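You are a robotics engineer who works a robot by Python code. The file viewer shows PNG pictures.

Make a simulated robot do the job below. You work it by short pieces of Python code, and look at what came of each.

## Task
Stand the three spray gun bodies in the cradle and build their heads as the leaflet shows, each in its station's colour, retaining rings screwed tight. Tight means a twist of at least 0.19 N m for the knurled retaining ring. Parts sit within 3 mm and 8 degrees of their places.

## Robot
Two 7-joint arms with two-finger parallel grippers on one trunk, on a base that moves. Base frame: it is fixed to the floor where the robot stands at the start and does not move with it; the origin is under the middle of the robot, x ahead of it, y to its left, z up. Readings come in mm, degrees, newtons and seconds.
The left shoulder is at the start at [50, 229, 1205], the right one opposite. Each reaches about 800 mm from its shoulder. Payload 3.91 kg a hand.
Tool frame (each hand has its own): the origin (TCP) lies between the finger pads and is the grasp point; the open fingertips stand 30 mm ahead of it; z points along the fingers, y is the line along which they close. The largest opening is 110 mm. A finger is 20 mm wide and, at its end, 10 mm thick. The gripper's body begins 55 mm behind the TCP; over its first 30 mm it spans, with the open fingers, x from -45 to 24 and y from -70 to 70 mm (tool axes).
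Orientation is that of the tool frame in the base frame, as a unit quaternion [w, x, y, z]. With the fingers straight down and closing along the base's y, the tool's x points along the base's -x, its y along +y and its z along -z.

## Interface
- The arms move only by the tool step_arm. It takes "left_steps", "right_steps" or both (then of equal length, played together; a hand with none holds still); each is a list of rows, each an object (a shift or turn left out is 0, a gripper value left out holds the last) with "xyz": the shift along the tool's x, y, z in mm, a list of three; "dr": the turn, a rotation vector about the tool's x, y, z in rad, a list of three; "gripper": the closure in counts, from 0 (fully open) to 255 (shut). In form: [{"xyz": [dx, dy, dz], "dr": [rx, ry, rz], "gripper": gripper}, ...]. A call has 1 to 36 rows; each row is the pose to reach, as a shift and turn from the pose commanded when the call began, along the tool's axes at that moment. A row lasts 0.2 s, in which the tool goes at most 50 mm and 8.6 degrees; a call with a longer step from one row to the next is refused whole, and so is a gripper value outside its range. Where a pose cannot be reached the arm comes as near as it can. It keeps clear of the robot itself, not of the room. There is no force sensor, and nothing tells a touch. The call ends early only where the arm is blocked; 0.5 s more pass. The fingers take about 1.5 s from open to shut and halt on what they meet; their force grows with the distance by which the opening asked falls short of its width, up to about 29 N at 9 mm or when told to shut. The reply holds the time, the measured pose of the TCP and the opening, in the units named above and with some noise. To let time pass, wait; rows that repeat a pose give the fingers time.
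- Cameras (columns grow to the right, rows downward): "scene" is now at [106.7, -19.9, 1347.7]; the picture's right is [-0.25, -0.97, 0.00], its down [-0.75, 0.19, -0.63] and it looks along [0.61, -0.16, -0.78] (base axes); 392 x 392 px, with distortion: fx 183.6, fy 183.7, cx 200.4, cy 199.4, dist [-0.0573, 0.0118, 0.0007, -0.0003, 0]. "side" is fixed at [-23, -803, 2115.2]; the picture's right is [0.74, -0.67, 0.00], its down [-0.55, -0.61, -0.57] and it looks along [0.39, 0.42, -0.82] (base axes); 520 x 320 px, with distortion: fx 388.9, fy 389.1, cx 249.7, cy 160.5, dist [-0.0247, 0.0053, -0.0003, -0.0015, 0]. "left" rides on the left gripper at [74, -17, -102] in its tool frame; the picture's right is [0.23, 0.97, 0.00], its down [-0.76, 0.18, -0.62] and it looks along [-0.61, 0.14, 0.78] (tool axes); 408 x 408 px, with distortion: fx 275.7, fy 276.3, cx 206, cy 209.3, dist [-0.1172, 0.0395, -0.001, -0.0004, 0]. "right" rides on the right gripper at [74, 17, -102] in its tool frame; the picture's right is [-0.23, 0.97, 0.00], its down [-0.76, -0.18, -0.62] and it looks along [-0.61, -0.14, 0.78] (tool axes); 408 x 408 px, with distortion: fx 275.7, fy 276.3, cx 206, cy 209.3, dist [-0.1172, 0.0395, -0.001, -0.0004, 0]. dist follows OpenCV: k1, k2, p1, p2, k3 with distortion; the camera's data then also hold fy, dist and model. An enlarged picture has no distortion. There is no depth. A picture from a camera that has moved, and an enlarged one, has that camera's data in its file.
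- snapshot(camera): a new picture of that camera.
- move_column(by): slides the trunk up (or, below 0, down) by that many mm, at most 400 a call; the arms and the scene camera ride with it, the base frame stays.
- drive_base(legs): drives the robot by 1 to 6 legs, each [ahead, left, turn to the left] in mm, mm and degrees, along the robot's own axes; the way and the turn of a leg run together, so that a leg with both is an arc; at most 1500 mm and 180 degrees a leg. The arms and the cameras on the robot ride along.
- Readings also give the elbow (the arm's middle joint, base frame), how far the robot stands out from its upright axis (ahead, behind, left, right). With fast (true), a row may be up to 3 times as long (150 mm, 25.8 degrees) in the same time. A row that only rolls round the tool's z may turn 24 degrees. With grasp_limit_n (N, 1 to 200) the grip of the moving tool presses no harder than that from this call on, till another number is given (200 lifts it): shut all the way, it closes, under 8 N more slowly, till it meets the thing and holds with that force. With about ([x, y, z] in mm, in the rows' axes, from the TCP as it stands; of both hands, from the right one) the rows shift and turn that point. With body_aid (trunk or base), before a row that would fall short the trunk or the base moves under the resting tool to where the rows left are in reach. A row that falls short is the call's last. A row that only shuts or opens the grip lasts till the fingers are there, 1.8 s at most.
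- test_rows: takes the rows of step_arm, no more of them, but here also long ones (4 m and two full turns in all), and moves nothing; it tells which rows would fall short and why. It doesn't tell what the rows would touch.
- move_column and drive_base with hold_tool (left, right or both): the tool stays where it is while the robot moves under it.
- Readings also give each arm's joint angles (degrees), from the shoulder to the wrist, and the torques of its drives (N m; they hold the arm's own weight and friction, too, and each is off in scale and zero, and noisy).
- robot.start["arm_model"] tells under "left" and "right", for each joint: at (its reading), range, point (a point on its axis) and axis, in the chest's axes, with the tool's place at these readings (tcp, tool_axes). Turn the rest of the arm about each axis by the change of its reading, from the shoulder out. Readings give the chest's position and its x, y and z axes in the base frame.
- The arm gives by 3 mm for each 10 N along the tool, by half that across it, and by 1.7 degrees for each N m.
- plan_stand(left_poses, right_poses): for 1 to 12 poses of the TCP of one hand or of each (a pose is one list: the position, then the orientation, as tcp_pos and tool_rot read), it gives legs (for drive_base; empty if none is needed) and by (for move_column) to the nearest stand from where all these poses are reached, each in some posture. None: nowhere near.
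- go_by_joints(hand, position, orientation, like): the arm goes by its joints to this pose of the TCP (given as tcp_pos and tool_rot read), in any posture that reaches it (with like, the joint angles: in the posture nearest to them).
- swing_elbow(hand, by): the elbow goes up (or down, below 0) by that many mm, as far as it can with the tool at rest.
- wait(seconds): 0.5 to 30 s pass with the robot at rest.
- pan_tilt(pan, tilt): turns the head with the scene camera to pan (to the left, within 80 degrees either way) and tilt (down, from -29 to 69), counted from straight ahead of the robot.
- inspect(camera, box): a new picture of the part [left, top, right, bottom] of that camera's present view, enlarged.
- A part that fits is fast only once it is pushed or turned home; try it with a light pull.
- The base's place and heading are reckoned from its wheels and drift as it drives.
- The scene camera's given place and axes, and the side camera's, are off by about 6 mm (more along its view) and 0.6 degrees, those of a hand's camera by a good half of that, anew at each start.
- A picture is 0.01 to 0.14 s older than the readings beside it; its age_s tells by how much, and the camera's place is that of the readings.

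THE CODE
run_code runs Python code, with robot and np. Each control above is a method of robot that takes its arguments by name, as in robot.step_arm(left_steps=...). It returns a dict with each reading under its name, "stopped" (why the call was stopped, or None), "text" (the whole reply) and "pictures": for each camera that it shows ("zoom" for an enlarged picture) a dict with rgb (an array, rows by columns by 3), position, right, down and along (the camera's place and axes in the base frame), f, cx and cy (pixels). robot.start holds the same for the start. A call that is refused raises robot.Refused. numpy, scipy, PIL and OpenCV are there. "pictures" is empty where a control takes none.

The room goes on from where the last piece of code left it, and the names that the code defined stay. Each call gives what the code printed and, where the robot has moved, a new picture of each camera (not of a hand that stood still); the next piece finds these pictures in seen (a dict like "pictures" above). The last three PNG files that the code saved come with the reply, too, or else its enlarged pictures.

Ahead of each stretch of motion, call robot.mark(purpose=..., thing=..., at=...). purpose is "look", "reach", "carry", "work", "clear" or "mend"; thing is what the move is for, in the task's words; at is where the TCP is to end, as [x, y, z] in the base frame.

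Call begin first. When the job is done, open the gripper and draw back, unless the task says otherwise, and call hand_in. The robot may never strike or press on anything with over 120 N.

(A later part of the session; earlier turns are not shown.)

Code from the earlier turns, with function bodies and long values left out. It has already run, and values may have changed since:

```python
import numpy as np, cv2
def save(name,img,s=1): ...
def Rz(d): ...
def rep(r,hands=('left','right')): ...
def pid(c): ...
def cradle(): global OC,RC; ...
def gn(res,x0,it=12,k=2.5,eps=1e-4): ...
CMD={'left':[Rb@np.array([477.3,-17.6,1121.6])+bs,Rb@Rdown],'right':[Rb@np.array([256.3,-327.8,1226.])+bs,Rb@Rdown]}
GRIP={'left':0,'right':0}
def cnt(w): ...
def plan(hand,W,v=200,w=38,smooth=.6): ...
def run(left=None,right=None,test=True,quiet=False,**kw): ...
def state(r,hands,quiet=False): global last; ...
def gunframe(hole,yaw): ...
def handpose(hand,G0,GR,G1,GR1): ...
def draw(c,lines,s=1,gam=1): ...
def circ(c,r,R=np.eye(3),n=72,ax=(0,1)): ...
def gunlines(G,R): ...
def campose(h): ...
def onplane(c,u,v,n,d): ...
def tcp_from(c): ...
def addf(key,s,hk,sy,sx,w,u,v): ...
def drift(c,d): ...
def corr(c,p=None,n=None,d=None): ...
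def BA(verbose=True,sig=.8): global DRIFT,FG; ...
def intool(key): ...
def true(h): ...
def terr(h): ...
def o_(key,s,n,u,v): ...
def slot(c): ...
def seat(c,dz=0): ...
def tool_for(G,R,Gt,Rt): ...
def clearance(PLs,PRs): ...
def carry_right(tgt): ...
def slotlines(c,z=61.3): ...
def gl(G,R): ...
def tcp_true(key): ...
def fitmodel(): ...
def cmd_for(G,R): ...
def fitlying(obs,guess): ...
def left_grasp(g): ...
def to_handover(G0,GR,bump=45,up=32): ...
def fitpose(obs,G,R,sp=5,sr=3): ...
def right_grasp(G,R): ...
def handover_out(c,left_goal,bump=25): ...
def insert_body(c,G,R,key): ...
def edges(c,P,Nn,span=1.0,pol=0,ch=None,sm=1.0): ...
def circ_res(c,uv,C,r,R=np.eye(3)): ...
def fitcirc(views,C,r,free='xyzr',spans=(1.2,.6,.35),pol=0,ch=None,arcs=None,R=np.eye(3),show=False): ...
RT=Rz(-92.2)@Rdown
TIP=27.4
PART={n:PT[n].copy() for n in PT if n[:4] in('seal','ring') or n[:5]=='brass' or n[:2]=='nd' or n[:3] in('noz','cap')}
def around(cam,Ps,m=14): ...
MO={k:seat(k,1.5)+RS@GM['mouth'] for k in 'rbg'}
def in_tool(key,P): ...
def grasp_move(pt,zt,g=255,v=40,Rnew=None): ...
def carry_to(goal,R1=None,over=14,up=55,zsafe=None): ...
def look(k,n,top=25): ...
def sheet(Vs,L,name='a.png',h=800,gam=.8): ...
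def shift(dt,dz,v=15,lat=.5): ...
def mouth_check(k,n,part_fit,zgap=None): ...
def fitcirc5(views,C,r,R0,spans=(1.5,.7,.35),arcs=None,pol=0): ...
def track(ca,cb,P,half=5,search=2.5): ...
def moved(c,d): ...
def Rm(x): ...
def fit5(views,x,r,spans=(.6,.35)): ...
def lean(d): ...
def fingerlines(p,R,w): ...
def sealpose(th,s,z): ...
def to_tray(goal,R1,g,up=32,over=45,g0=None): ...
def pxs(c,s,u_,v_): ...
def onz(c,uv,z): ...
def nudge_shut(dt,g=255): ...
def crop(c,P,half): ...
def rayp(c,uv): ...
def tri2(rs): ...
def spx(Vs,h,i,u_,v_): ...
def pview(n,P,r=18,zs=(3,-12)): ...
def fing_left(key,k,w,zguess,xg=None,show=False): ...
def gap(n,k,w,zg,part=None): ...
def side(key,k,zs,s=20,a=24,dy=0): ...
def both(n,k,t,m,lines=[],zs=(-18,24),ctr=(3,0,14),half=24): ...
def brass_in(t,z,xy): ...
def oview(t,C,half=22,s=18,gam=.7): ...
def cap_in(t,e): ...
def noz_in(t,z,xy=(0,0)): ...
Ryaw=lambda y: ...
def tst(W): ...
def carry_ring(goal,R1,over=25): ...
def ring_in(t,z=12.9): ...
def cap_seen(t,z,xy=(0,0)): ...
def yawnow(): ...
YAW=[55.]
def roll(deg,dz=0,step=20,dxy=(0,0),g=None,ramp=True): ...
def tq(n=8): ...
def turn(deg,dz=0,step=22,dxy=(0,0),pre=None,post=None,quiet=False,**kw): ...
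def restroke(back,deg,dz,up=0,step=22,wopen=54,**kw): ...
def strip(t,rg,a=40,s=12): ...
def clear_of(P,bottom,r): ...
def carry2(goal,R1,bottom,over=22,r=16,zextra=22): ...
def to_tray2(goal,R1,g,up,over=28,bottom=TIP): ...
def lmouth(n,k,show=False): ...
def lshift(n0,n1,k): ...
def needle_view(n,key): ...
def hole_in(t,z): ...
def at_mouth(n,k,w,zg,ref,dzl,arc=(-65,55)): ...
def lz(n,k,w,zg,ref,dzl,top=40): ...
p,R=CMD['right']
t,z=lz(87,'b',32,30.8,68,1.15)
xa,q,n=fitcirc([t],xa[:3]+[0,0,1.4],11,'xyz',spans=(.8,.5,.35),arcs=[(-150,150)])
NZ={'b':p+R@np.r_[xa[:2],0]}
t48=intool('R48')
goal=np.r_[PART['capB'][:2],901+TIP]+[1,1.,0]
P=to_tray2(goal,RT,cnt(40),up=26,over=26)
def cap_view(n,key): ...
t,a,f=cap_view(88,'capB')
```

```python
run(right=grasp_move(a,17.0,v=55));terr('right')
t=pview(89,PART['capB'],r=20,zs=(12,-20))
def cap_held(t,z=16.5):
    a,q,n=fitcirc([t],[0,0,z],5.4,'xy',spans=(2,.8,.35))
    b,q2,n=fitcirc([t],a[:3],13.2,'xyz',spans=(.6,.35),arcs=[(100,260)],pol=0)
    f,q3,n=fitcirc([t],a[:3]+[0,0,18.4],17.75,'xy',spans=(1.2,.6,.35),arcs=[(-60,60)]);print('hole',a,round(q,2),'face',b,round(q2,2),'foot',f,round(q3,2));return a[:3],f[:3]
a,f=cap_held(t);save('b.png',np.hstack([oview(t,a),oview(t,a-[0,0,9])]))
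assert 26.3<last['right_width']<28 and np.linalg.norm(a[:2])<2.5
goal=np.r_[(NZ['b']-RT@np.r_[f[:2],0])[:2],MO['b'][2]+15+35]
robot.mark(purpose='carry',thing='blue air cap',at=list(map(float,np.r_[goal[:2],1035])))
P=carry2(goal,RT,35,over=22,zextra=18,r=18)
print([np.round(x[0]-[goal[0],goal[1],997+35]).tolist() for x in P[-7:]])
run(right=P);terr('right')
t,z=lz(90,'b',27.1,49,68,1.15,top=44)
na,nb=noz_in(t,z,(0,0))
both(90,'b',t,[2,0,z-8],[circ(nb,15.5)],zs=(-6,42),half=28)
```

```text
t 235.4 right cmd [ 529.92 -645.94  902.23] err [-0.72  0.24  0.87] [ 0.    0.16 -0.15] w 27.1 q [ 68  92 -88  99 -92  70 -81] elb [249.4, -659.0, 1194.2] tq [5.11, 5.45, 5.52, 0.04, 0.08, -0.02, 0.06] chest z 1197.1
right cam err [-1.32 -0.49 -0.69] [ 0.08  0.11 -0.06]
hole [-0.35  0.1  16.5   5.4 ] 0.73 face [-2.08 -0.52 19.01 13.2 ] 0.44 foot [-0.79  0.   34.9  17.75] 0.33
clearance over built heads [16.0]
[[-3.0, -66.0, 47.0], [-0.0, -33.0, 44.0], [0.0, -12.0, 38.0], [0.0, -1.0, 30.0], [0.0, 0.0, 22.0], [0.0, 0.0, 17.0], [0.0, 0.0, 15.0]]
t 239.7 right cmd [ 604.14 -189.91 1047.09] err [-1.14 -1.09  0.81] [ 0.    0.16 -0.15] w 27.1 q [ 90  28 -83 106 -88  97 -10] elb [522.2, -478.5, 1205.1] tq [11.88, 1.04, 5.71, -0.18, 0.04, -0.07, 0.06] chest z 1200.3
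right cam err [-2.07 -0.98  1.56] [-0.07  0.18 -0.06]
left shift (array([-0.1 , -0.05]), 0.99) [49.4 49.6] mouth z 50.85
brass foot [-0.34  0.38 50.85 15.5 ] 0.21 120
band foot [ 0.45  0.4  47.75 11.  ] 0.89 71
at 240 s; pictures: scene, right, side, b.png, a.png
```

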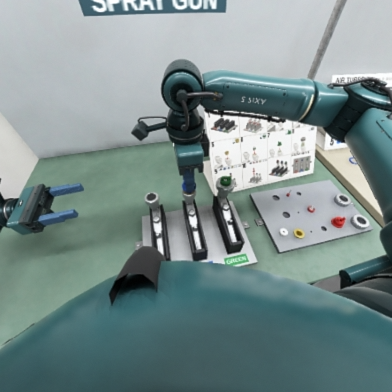

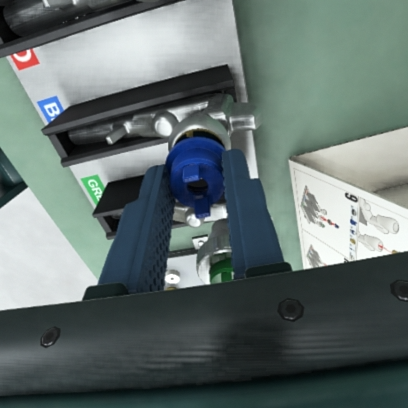

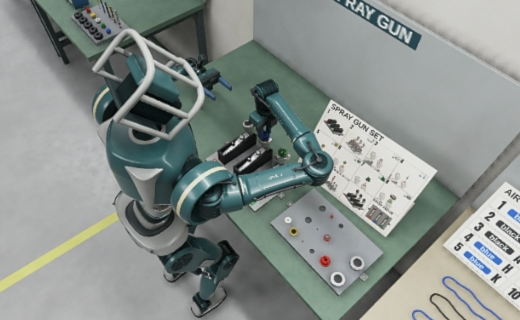

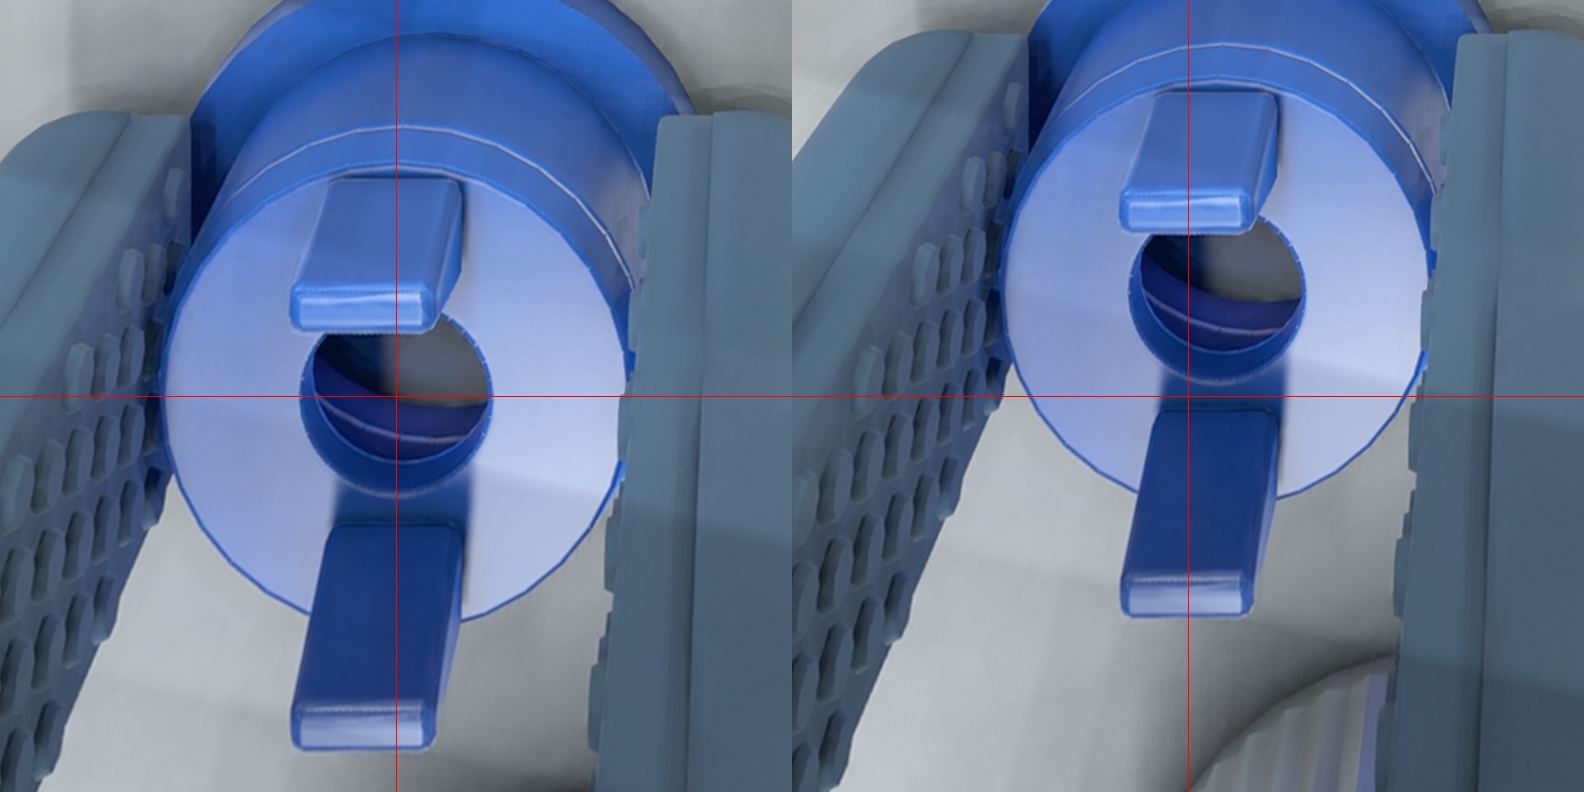

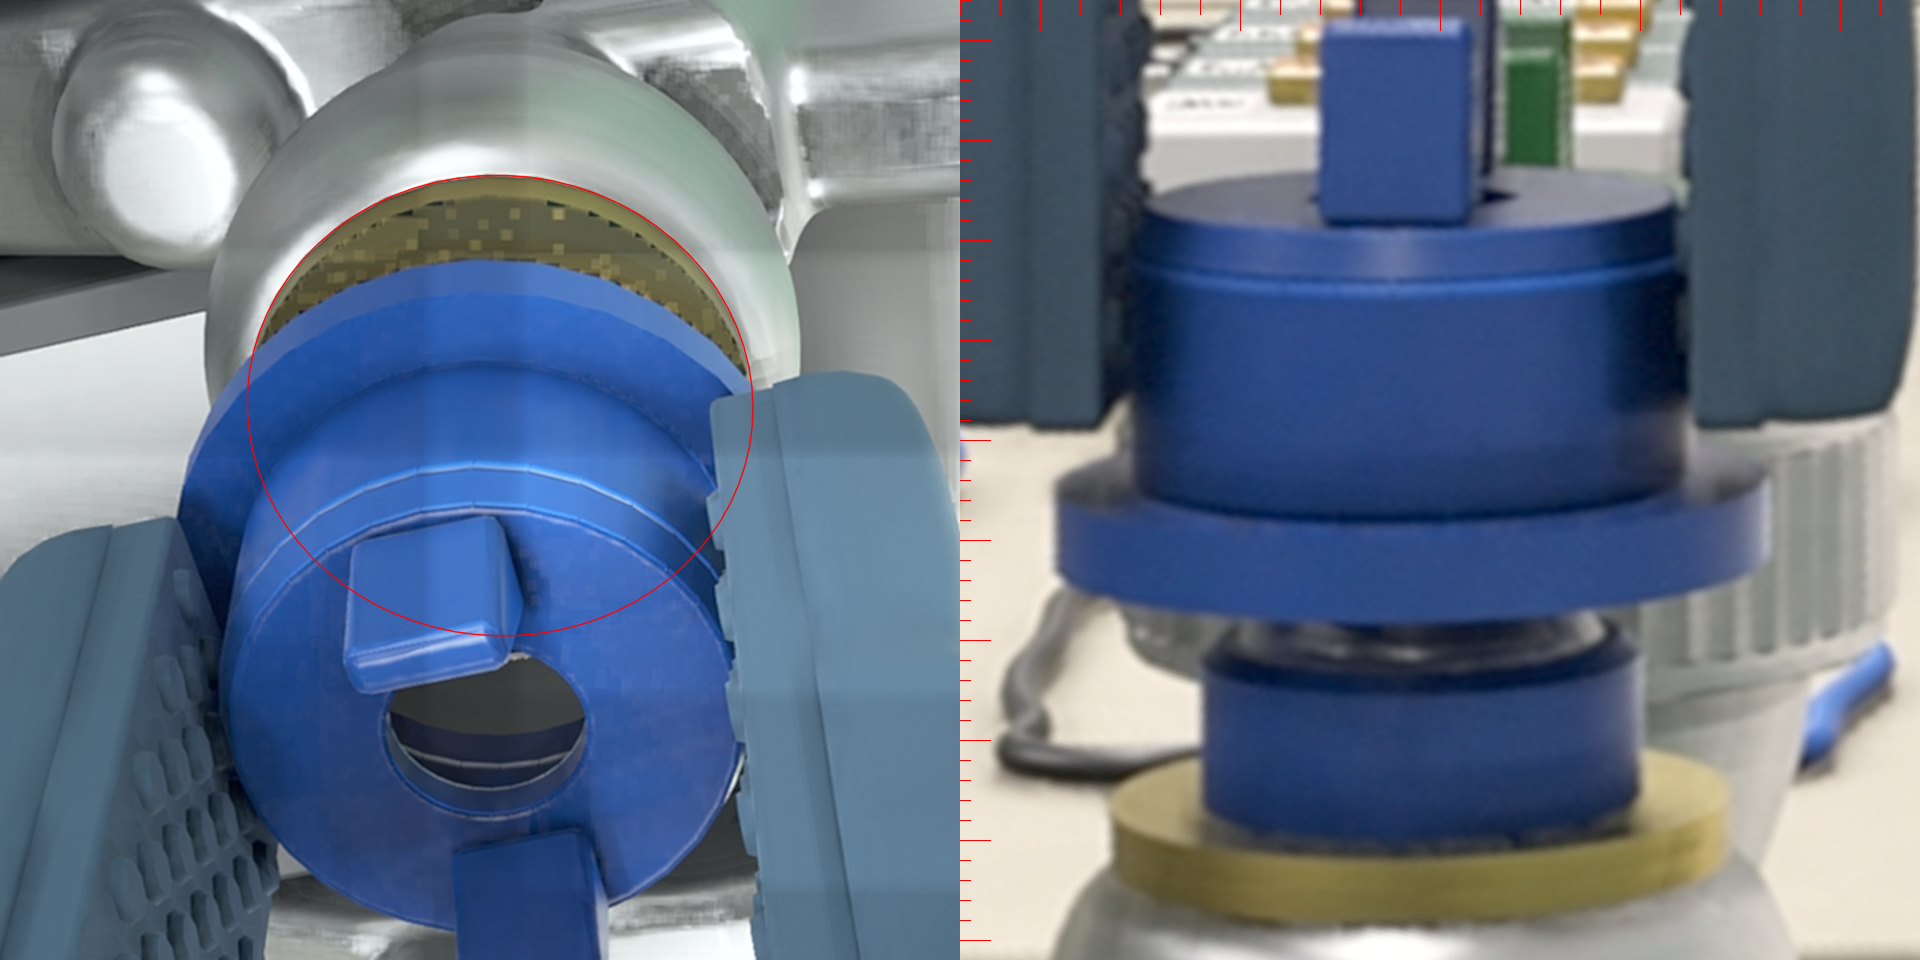

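```python
run(right=shift([.7,.4],11.6,v=20,lat=.25));terr('right')
t,z=lz(91,'b',27.1,38,68,1.15,top=36)
both(91,'b',t,[2,0,z-8],[],zs=(-10,34),half=28)
if z<40:
    p,R=CMD['right'];robot.mark(purpose='clear',thing='blue air cap',at=list(map(float,p+[0,0,30])))
    run(right=[(p,R,cnt(38))],quiet=True)
    t,z=lz(92,'b',38,38,68,1.15,top=36);both(92,'b',t,[2,0,z-8],[],zs=(-10,34),half=28)
    a,q,n=fitcirc([t],[-1,0,z-21.4],5.4,'xy',spans=(1.2,.6,.35));print('cap hole',a,q);CAPB=p+R@np.r_[a[:2],0];print(CAPB)
    save('b.png',np.hstack([oview(t,a[:3]),oview(t,a[:3]-[0,0,9])]))
```

```text
t 241.0 right cmd [ 604.56 -189.23 1035.49] err [-1.86 -0.97  0.01] [-0.08  0.08 -0.07] w 27.1 q [ 89  28 -84 106 -89  96 -10] elb [524.3, -478.9, 1196.7] tq [11.41, 0.38, 5.05, -0.18, 0.17, -0.01, 0.07] chest z 1200.3
right cam err [-0.65  0.61 -0.11] [ 0.02  0.02 -0.1 ]
left shift (array([-0.1,  0. ]), 0.99) [37.2 37.5] mouth z 38.65
left shift (array([-0.1 , -0.05]), 0.99) [36.1 36.4] mouth z 37.6
cap hole [-1.06 -0.24 16.2   5.4 ] 1.4501107591374482
[ 604.28 -190.28 1035.49]
at 242 s; pictures: scene, right, side, a.png, b.png
```

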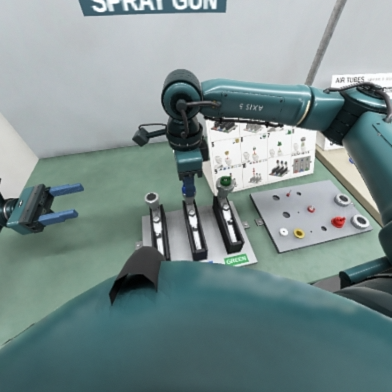

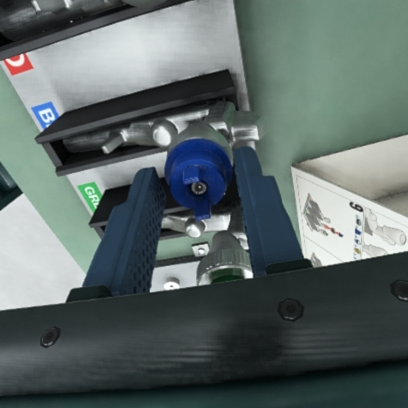

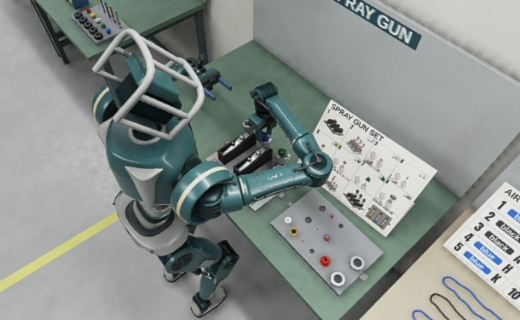

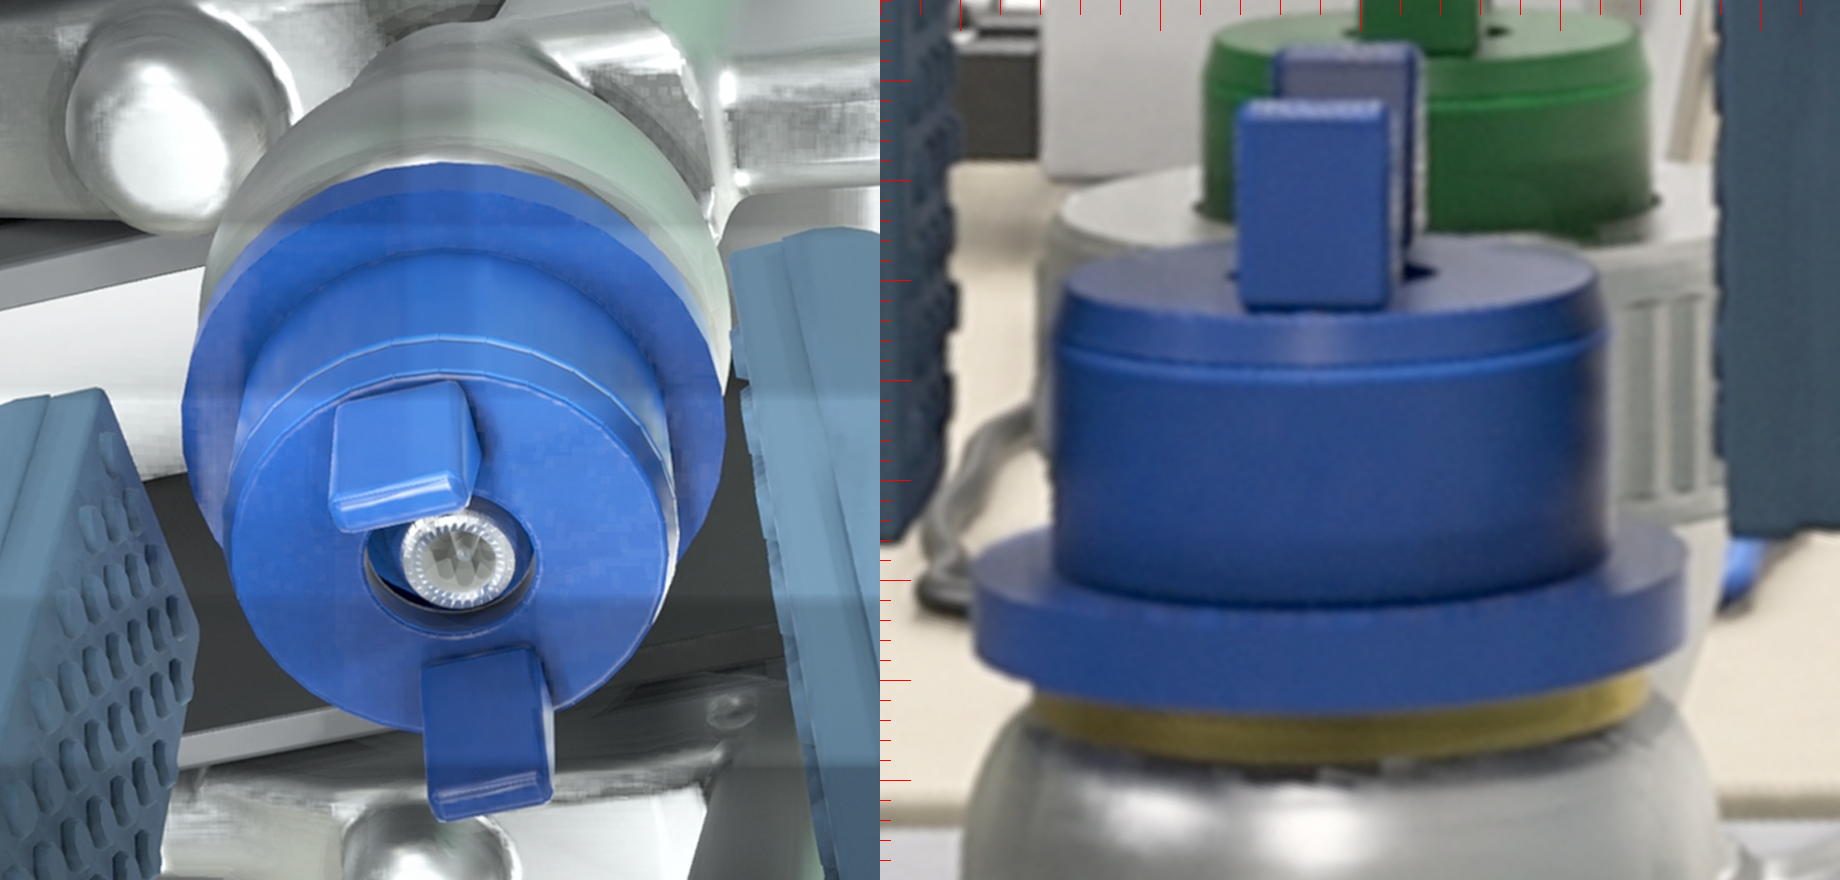

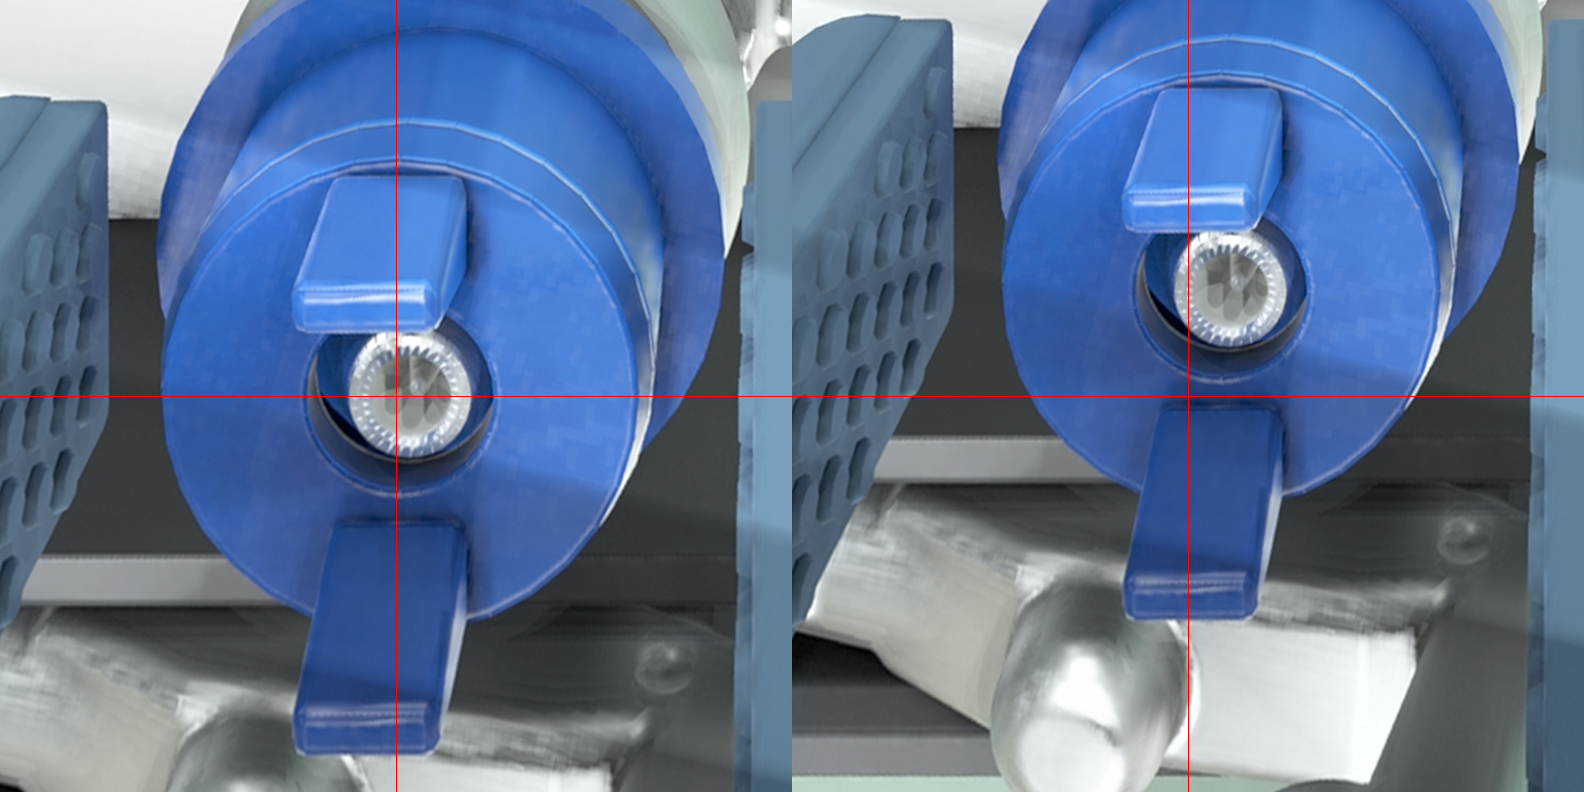

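```python
goal=np.r_[PART['ring2'][:2],896+TIP]+[1.5,1.,0]
robot.mark(purpose='reach',thing='knurled retaining ring',at=list(map(float,goal-[0,0,26])))
P=to_tray2(goal,Ryaw(-30),cnt(64),up=30,over=26);print(len(P))
run(right=P);terr('right')
t=pview(93,PART['ring2'],r=45,zs=(2,-25));e=in_tool('R93',PART['ring2']);print(e)
xh,q,n=fitcirc([t],e,14.58,'xy',spans=(2,.8,.35),arcs=[(-90,90)]);xo,q2,n=fitcirc([t],xh[:3],22.52,'xyz',spans=(.7,.5,.35));print('hole',xh,q,'face',xo,q2)
sheet([t],[circ(xh[:3],14.58),circ(xo[:3],22.52)]+fingerlines(xo[:3]-[0,0,13.8],np.eye(3),64),'b.png',h=900)
```

```text
clearance over built heads [20.0]
19
t 245.7 right cmd [ 541.14 -706.75  923.4 ] err [-0.84 -0.35  1.3 ] [ 0.22 -0.06  0.2 ] w 64.2 q [  70   91  -86   85  -88   74 -156] elb [256.0, -659.4, 1194.5] tq [4.93, 5.35, 5.37, -0.59, 0.04, -0.08, 0.06] chest z 1199.9
right cam err [-1.08 -1.03  0.95] [0.22 0.15 0.05]
[ 0.21 -0.26 41.01]
hole [-0.51 -0.18 41.01 14.58] 0.3690320164588709 face [-0.21 -0.1  40.13 22.52] 0.3517785860114823
at 246 s; pictures: scene, right, side, b.png
```

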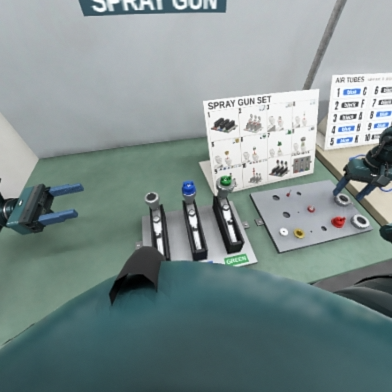

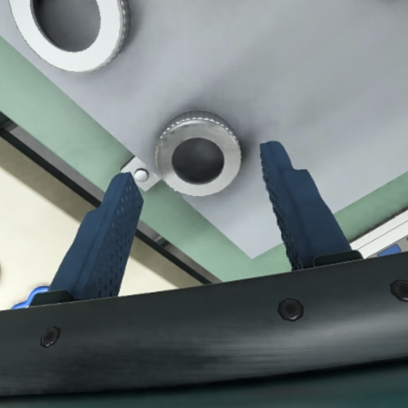

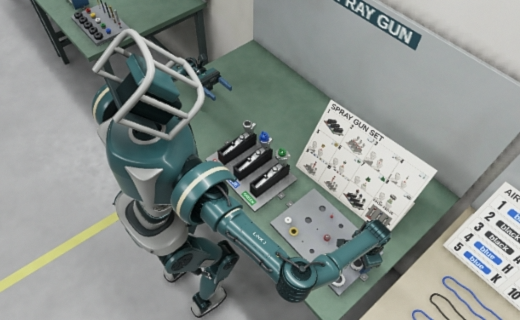

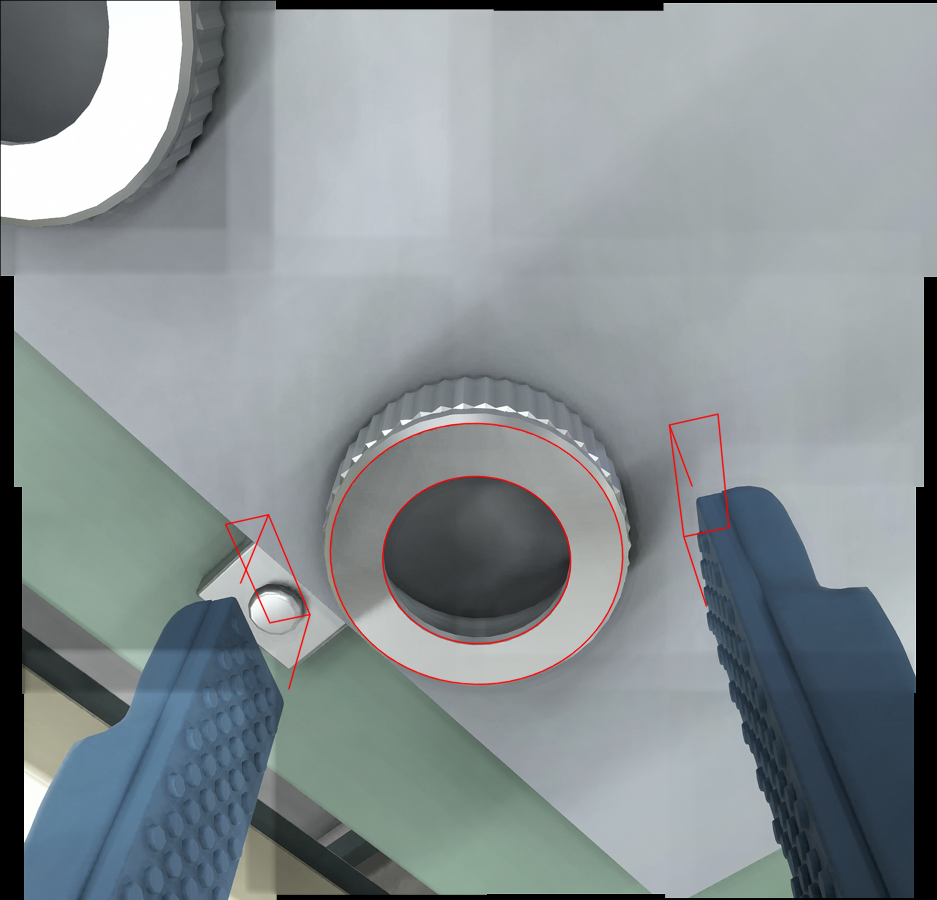

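```python
run(right=grasp_move(xo[:3],14.2,v=55));terr('right')
t=pview(94,PART['ring2'],r=27,zs=(2,-18));rg=ring_in(t,13.5)
assert 45.3<last['right_width']<47.2 and np.linalg.norm(rg[:2])<2
Y0=65;R1=Ryaw(Y0)
goal=np.r_[(CAPB+[.2,-.2,0]-R1@np.r_[rg[:2],0])[:2],MO['b'][2]+34.5+rg[2]]
robot.mark(purpose='carry',thing='knurled retaining ring',at=list(map(float,np.r_[goal[:2],1024])))
P=carry2(goal,R1,rg[2]+18,over=26,zextra=18,r=37)
print(len(P),[np.round(x[0]-[goal[0],goal[1],997+rg[2]+18]).tolist() for x in P[-7:]])
run(right=P);terr('right');YAW[0]=Y0
Vs=look('b',95,top=40);t=intool('R95');rg=ring_in(t,rg[2])
a,b=cap_seen(t,rg[2]+12.5)
both(95,'b',t,[0,0,26],[circ(a,12.95),circ(rg,14.58)],zs=(-10,40),half=22)
```

```text
t 248.1 right cmd [ 541.28 -706.94  897.47] err [-1.28  0.04  0.93] [ 0.22 -0.06  0.2 ] w 46.3 q [  67   89  -88   84  -88   70 -156] elb [261.3, -660.8, 1191.0] tq [5.44, 6.19, 5.42, -0.38, 0.11, -0.02, 0.05] chest z 1199.9
right cam err [-2.4  -0.47 -1.54] [0.1  0.08 0.03]
ring hole [-0.86 -0.16 14.1  14.58] 0.34 face [-0.69 -0.13 13.65 22.52] 0.4
clearance over built heads [14.6]
22 [[-1.0, -49.0, 47.0], [-0.0, -21.0, 44.0], [0.0, -5.0, 39.0], [0.0, -0.0, 32.0], [0.0, -0.0, 24.0], [0.0, -0.0, 18.0], [0.0, -0.0, 17.0]]
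t 252.9 right cmd [ 604.08 -191.05 1045.24] err [-0.08 -1.65 -1.24] [ 0.04  0.16 -0.07] w 46.3 q [  90   28  -83  106  -88   97 -167] elb [523.1, -480.0, 1198.6] tq [12.6, 0.35, 5.86, -0.64, 0.17, 0.07, 0.06] chest z 1196.8
right cam err [-1.66 -1.76 -1.38] [-0.16  0.22 -0.12]
ring hole [-0.69 -0.14 13.76 14.58] 0.19 face [-0.67 -0.12 13.64 22.52] 0.42
cap face [-2.24  0.55 26.14 12.95] 0.62 90
cap hole [-1.73  0.55 26.14  5.4 ] 1.51 107
cap face, free [-0.2   0.97 23.43 12.95] 0.28 94
at 253 s; pictures: scene, right, side, a.png
```

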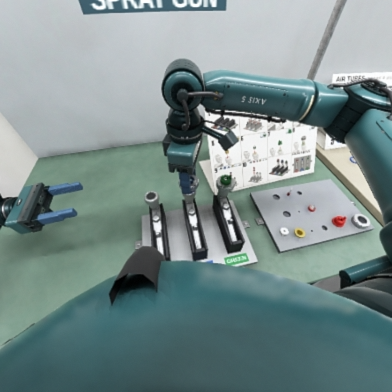

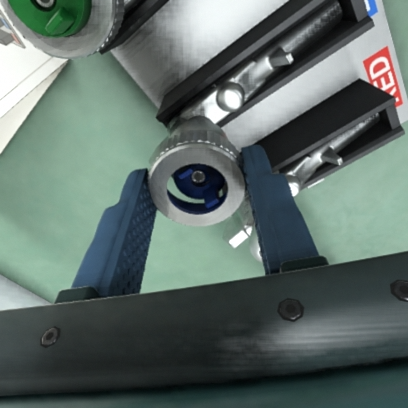

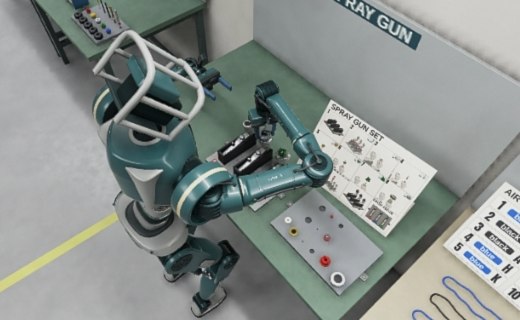

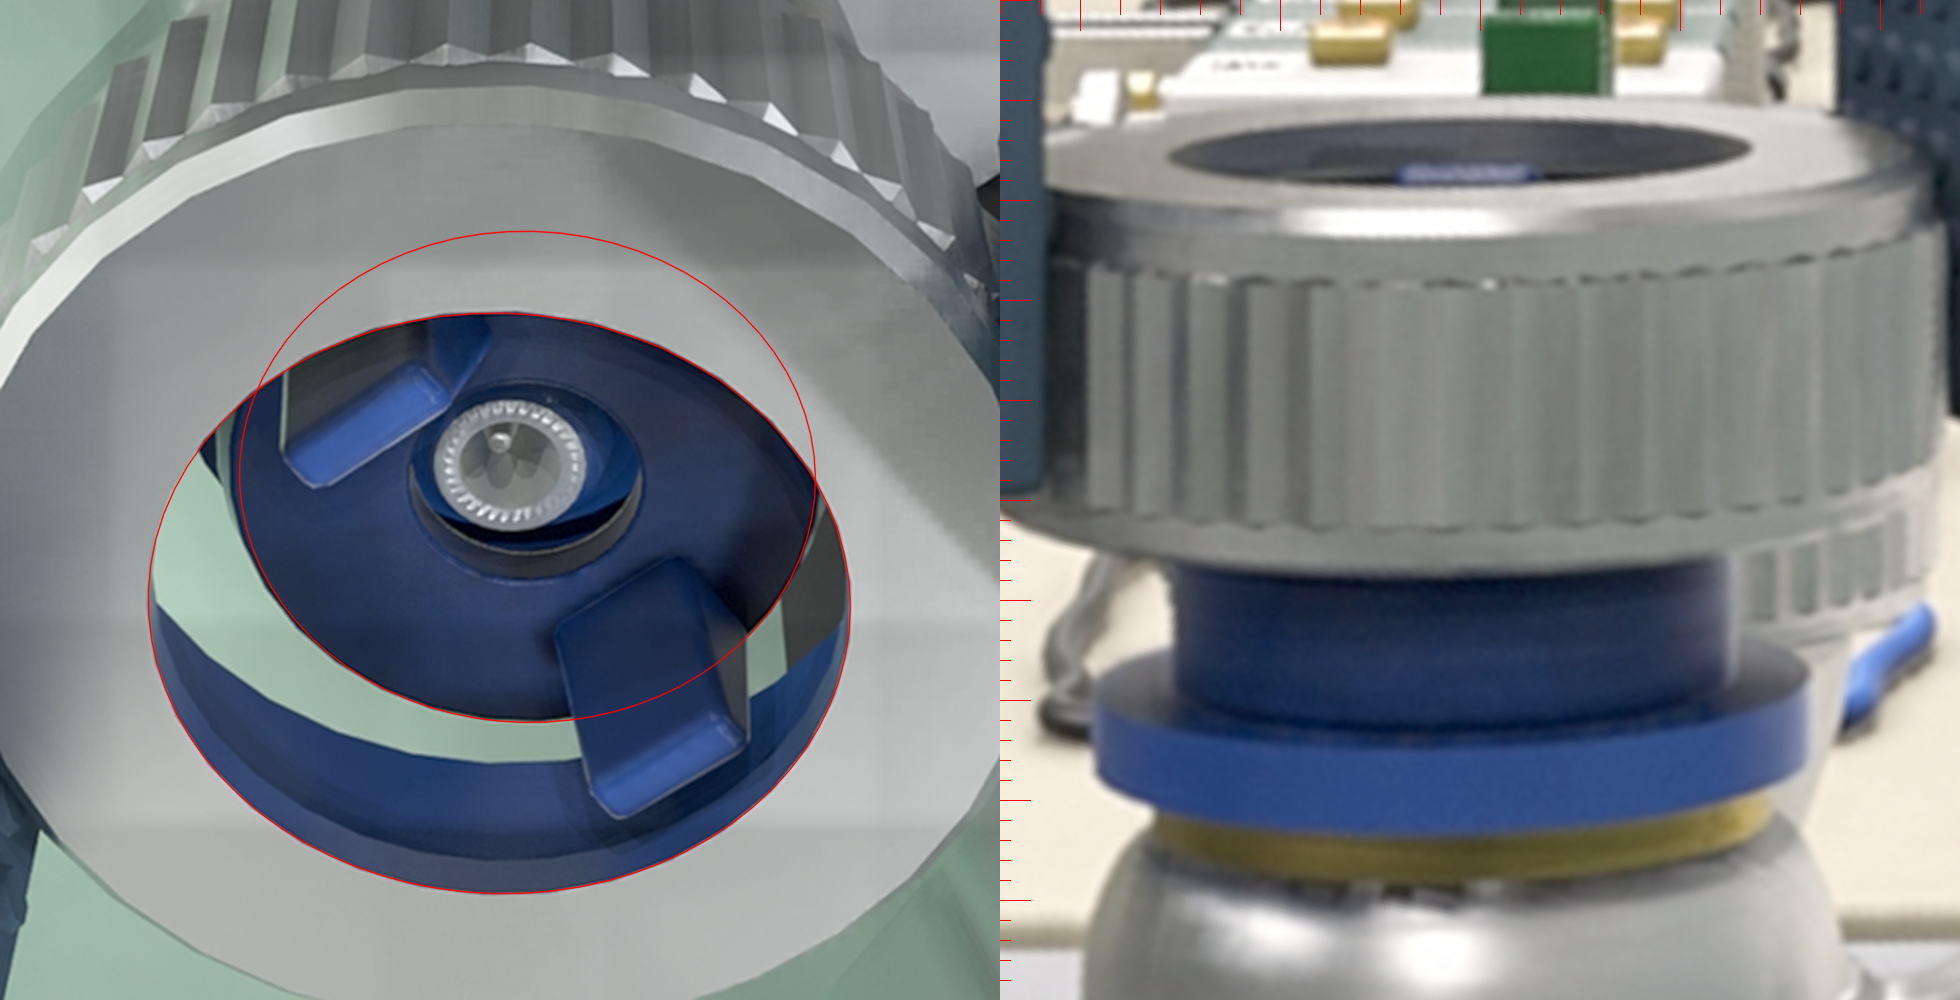

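```python
run(right=shift([-1.0,.35],19.4,v=24,lat=.15));terr('right')
Vs=look('b',96,top=36);t=intool('R96');rg=ring_in(t,rg[2])
both(96,'b',t,[0,0,22],[],zs=(-16,34),half=30)
```

```text
t 254.3 right cmd [ 604.19 -189.99 1025.84] err [ 0.11 -1.41  1.46] [-0.22  0.13 -0.07] w 46.3 q [  88   28  -84  107  -90   96 -167] elb [523.9, -476.6, 1189.7] tq [11.47, 0.16, 5.28, -0.08, 0.38, -0.14, -0.02] chest z 1196.8
right cam err [-1.26 -1.92  1.12] [-0.29  0.05 -0.23]
ring hole [-0.64 -0.07 13.53 14.58] 0.18 face [-0.83 -0.15 13.88 22.52] 0.53
at 254 s; pictures: scene, right, side, a.png
```

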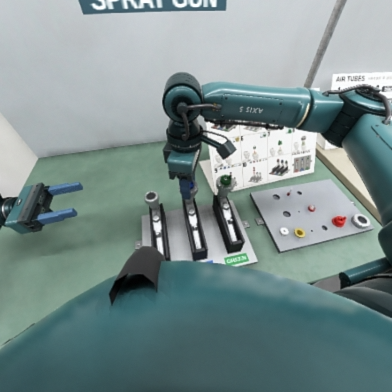

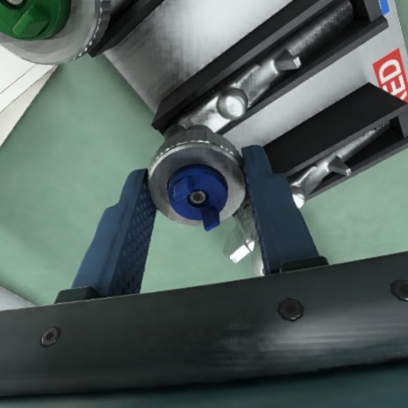

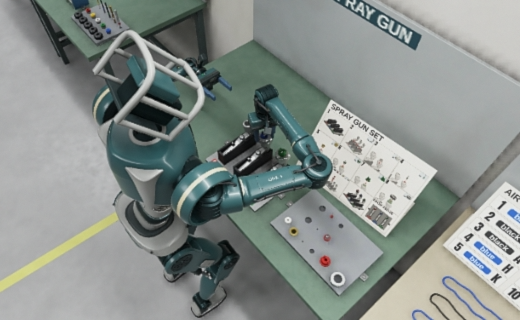

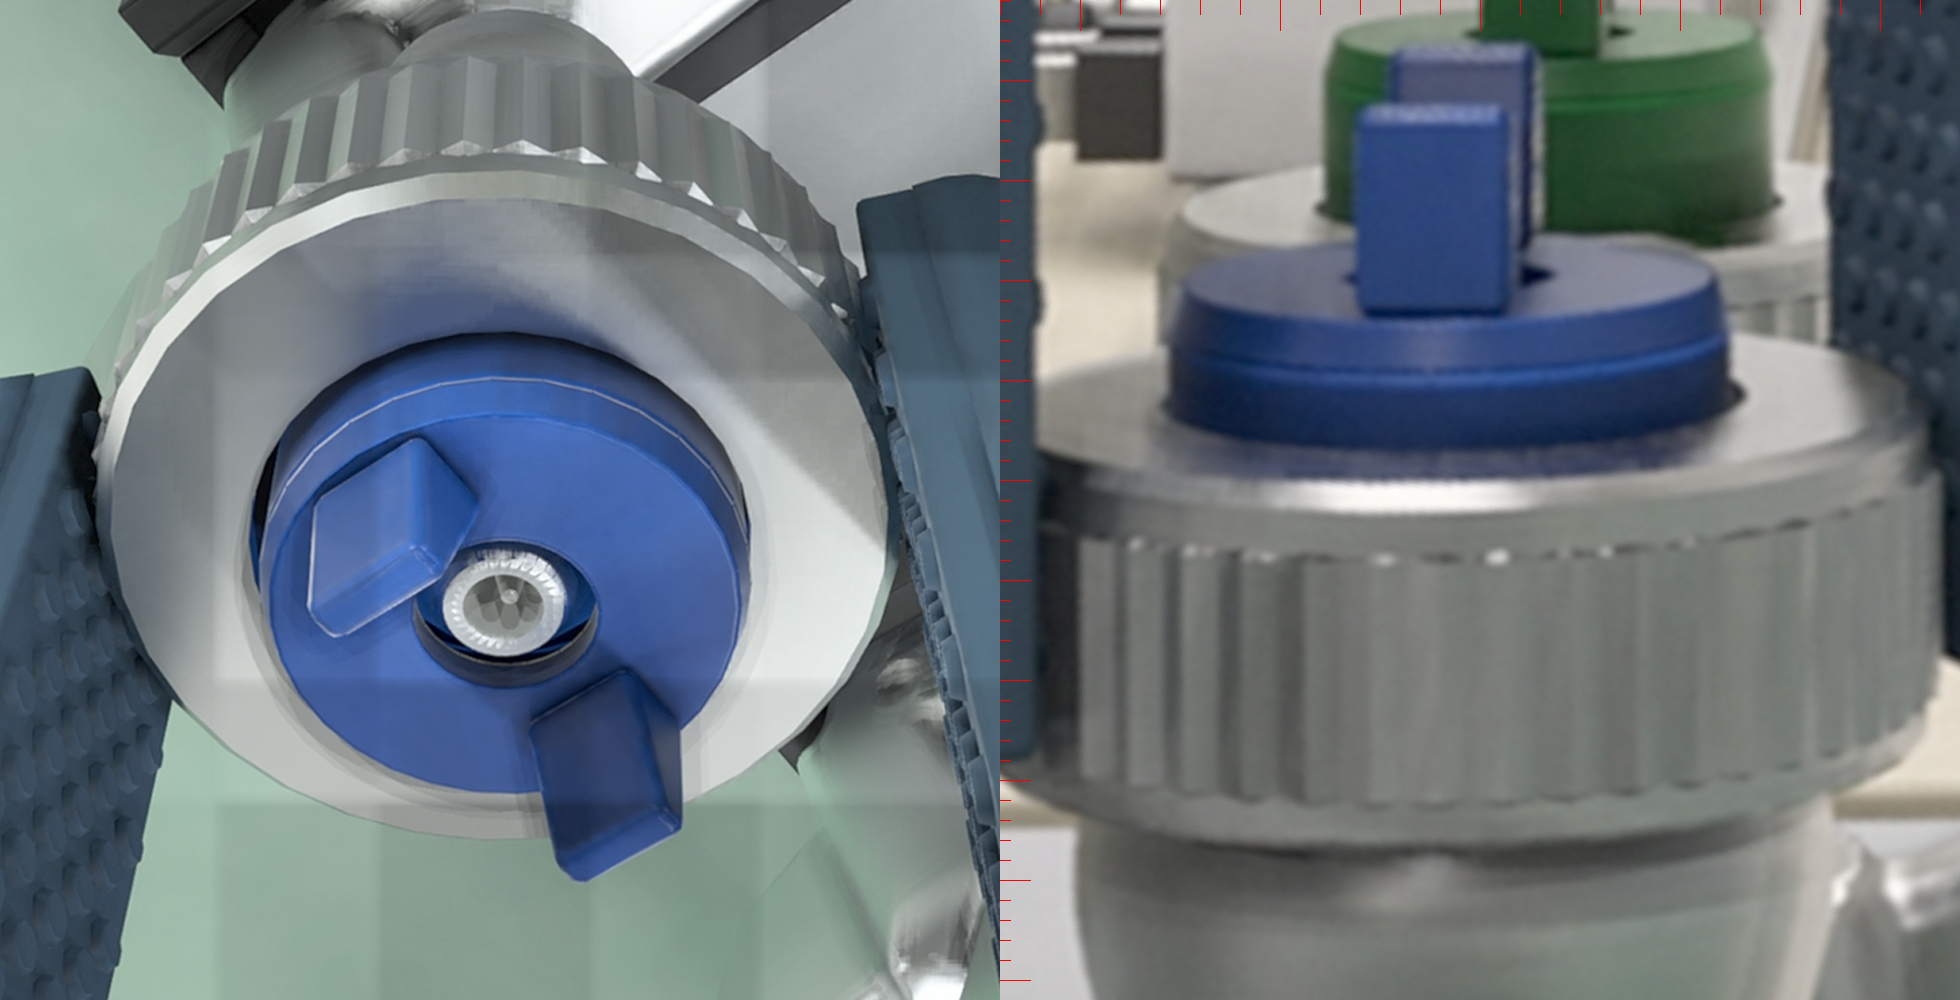

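```python
def turn_about(deg,dz,e,step=22,**kw):
    p,R=CMD['right'];g=GRIP['right'];n=int(np.ceil(abs(deg)/step))+1;w=np.ones(n);w[0]=w[-1]=.5;rows=[];e=np.r_[e[:2],0]
    for s in np.cumsum(w)/w.sum():
        d=e-Rz(deg*s)@e+[0,0,dz*s];rows.append({'xyz':[float(x) for x in d],'dr':[0.,0.,float(np.radians(deg*s))],'gripper':int(g)})
    tx=robot.test_rows(right_steps=rows)['text']
    if not tx.startswith('every'): raise RuntimeError('NOT RUN: '+tx)
    r=robot.step_arm(right_steps=rows,**kw);YAW[0]-=deg;CMD['right']=[p+R@d,Ryaw(YAW[0])]
    if r['stopped']: print('STOPPED',r['text']);raise RuntimeError('stopped')
    state(r,['right']);return r
robot.mark(purpose='work',thing='knurled retaining ring of the blue station',at=list(map(float,CMD['right'][0]-[0,0,5])))
turn_about(335,2.0,[-.65,-.05],grasp_limit_n=12);terr('right')
Vs=look('b',97,top=36);t=intool('R97');rg=ring_in(t,rg[2])
both(97,'b',t,[0,0,22],[],zs=(-16,34),half=30)
```

```text
t 258.1 right cmd [ 604.46 -190.07 1023.84] err [-1.16  0.07  1.26] [-0.    0.16 -0.  ] w 46.6 q [ 85  28 -81 107 -92  98 168] elb [523.6, -474.1, 1175.1] tq [10.48, 1.3, 5.1, 0.24, 0.19, -0.12, 0.11] chest z 1198.3
right cam err [-1.12  0.04  0.71] [-0.07 -0.13 -0.01]
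ring hole [-0.72 -0.12 13.31 14.58] 0.39 face [-1.08 -0.23 14.08 22.52] 1.14
at 258 s; pictures: scene, right, side, a.png
```

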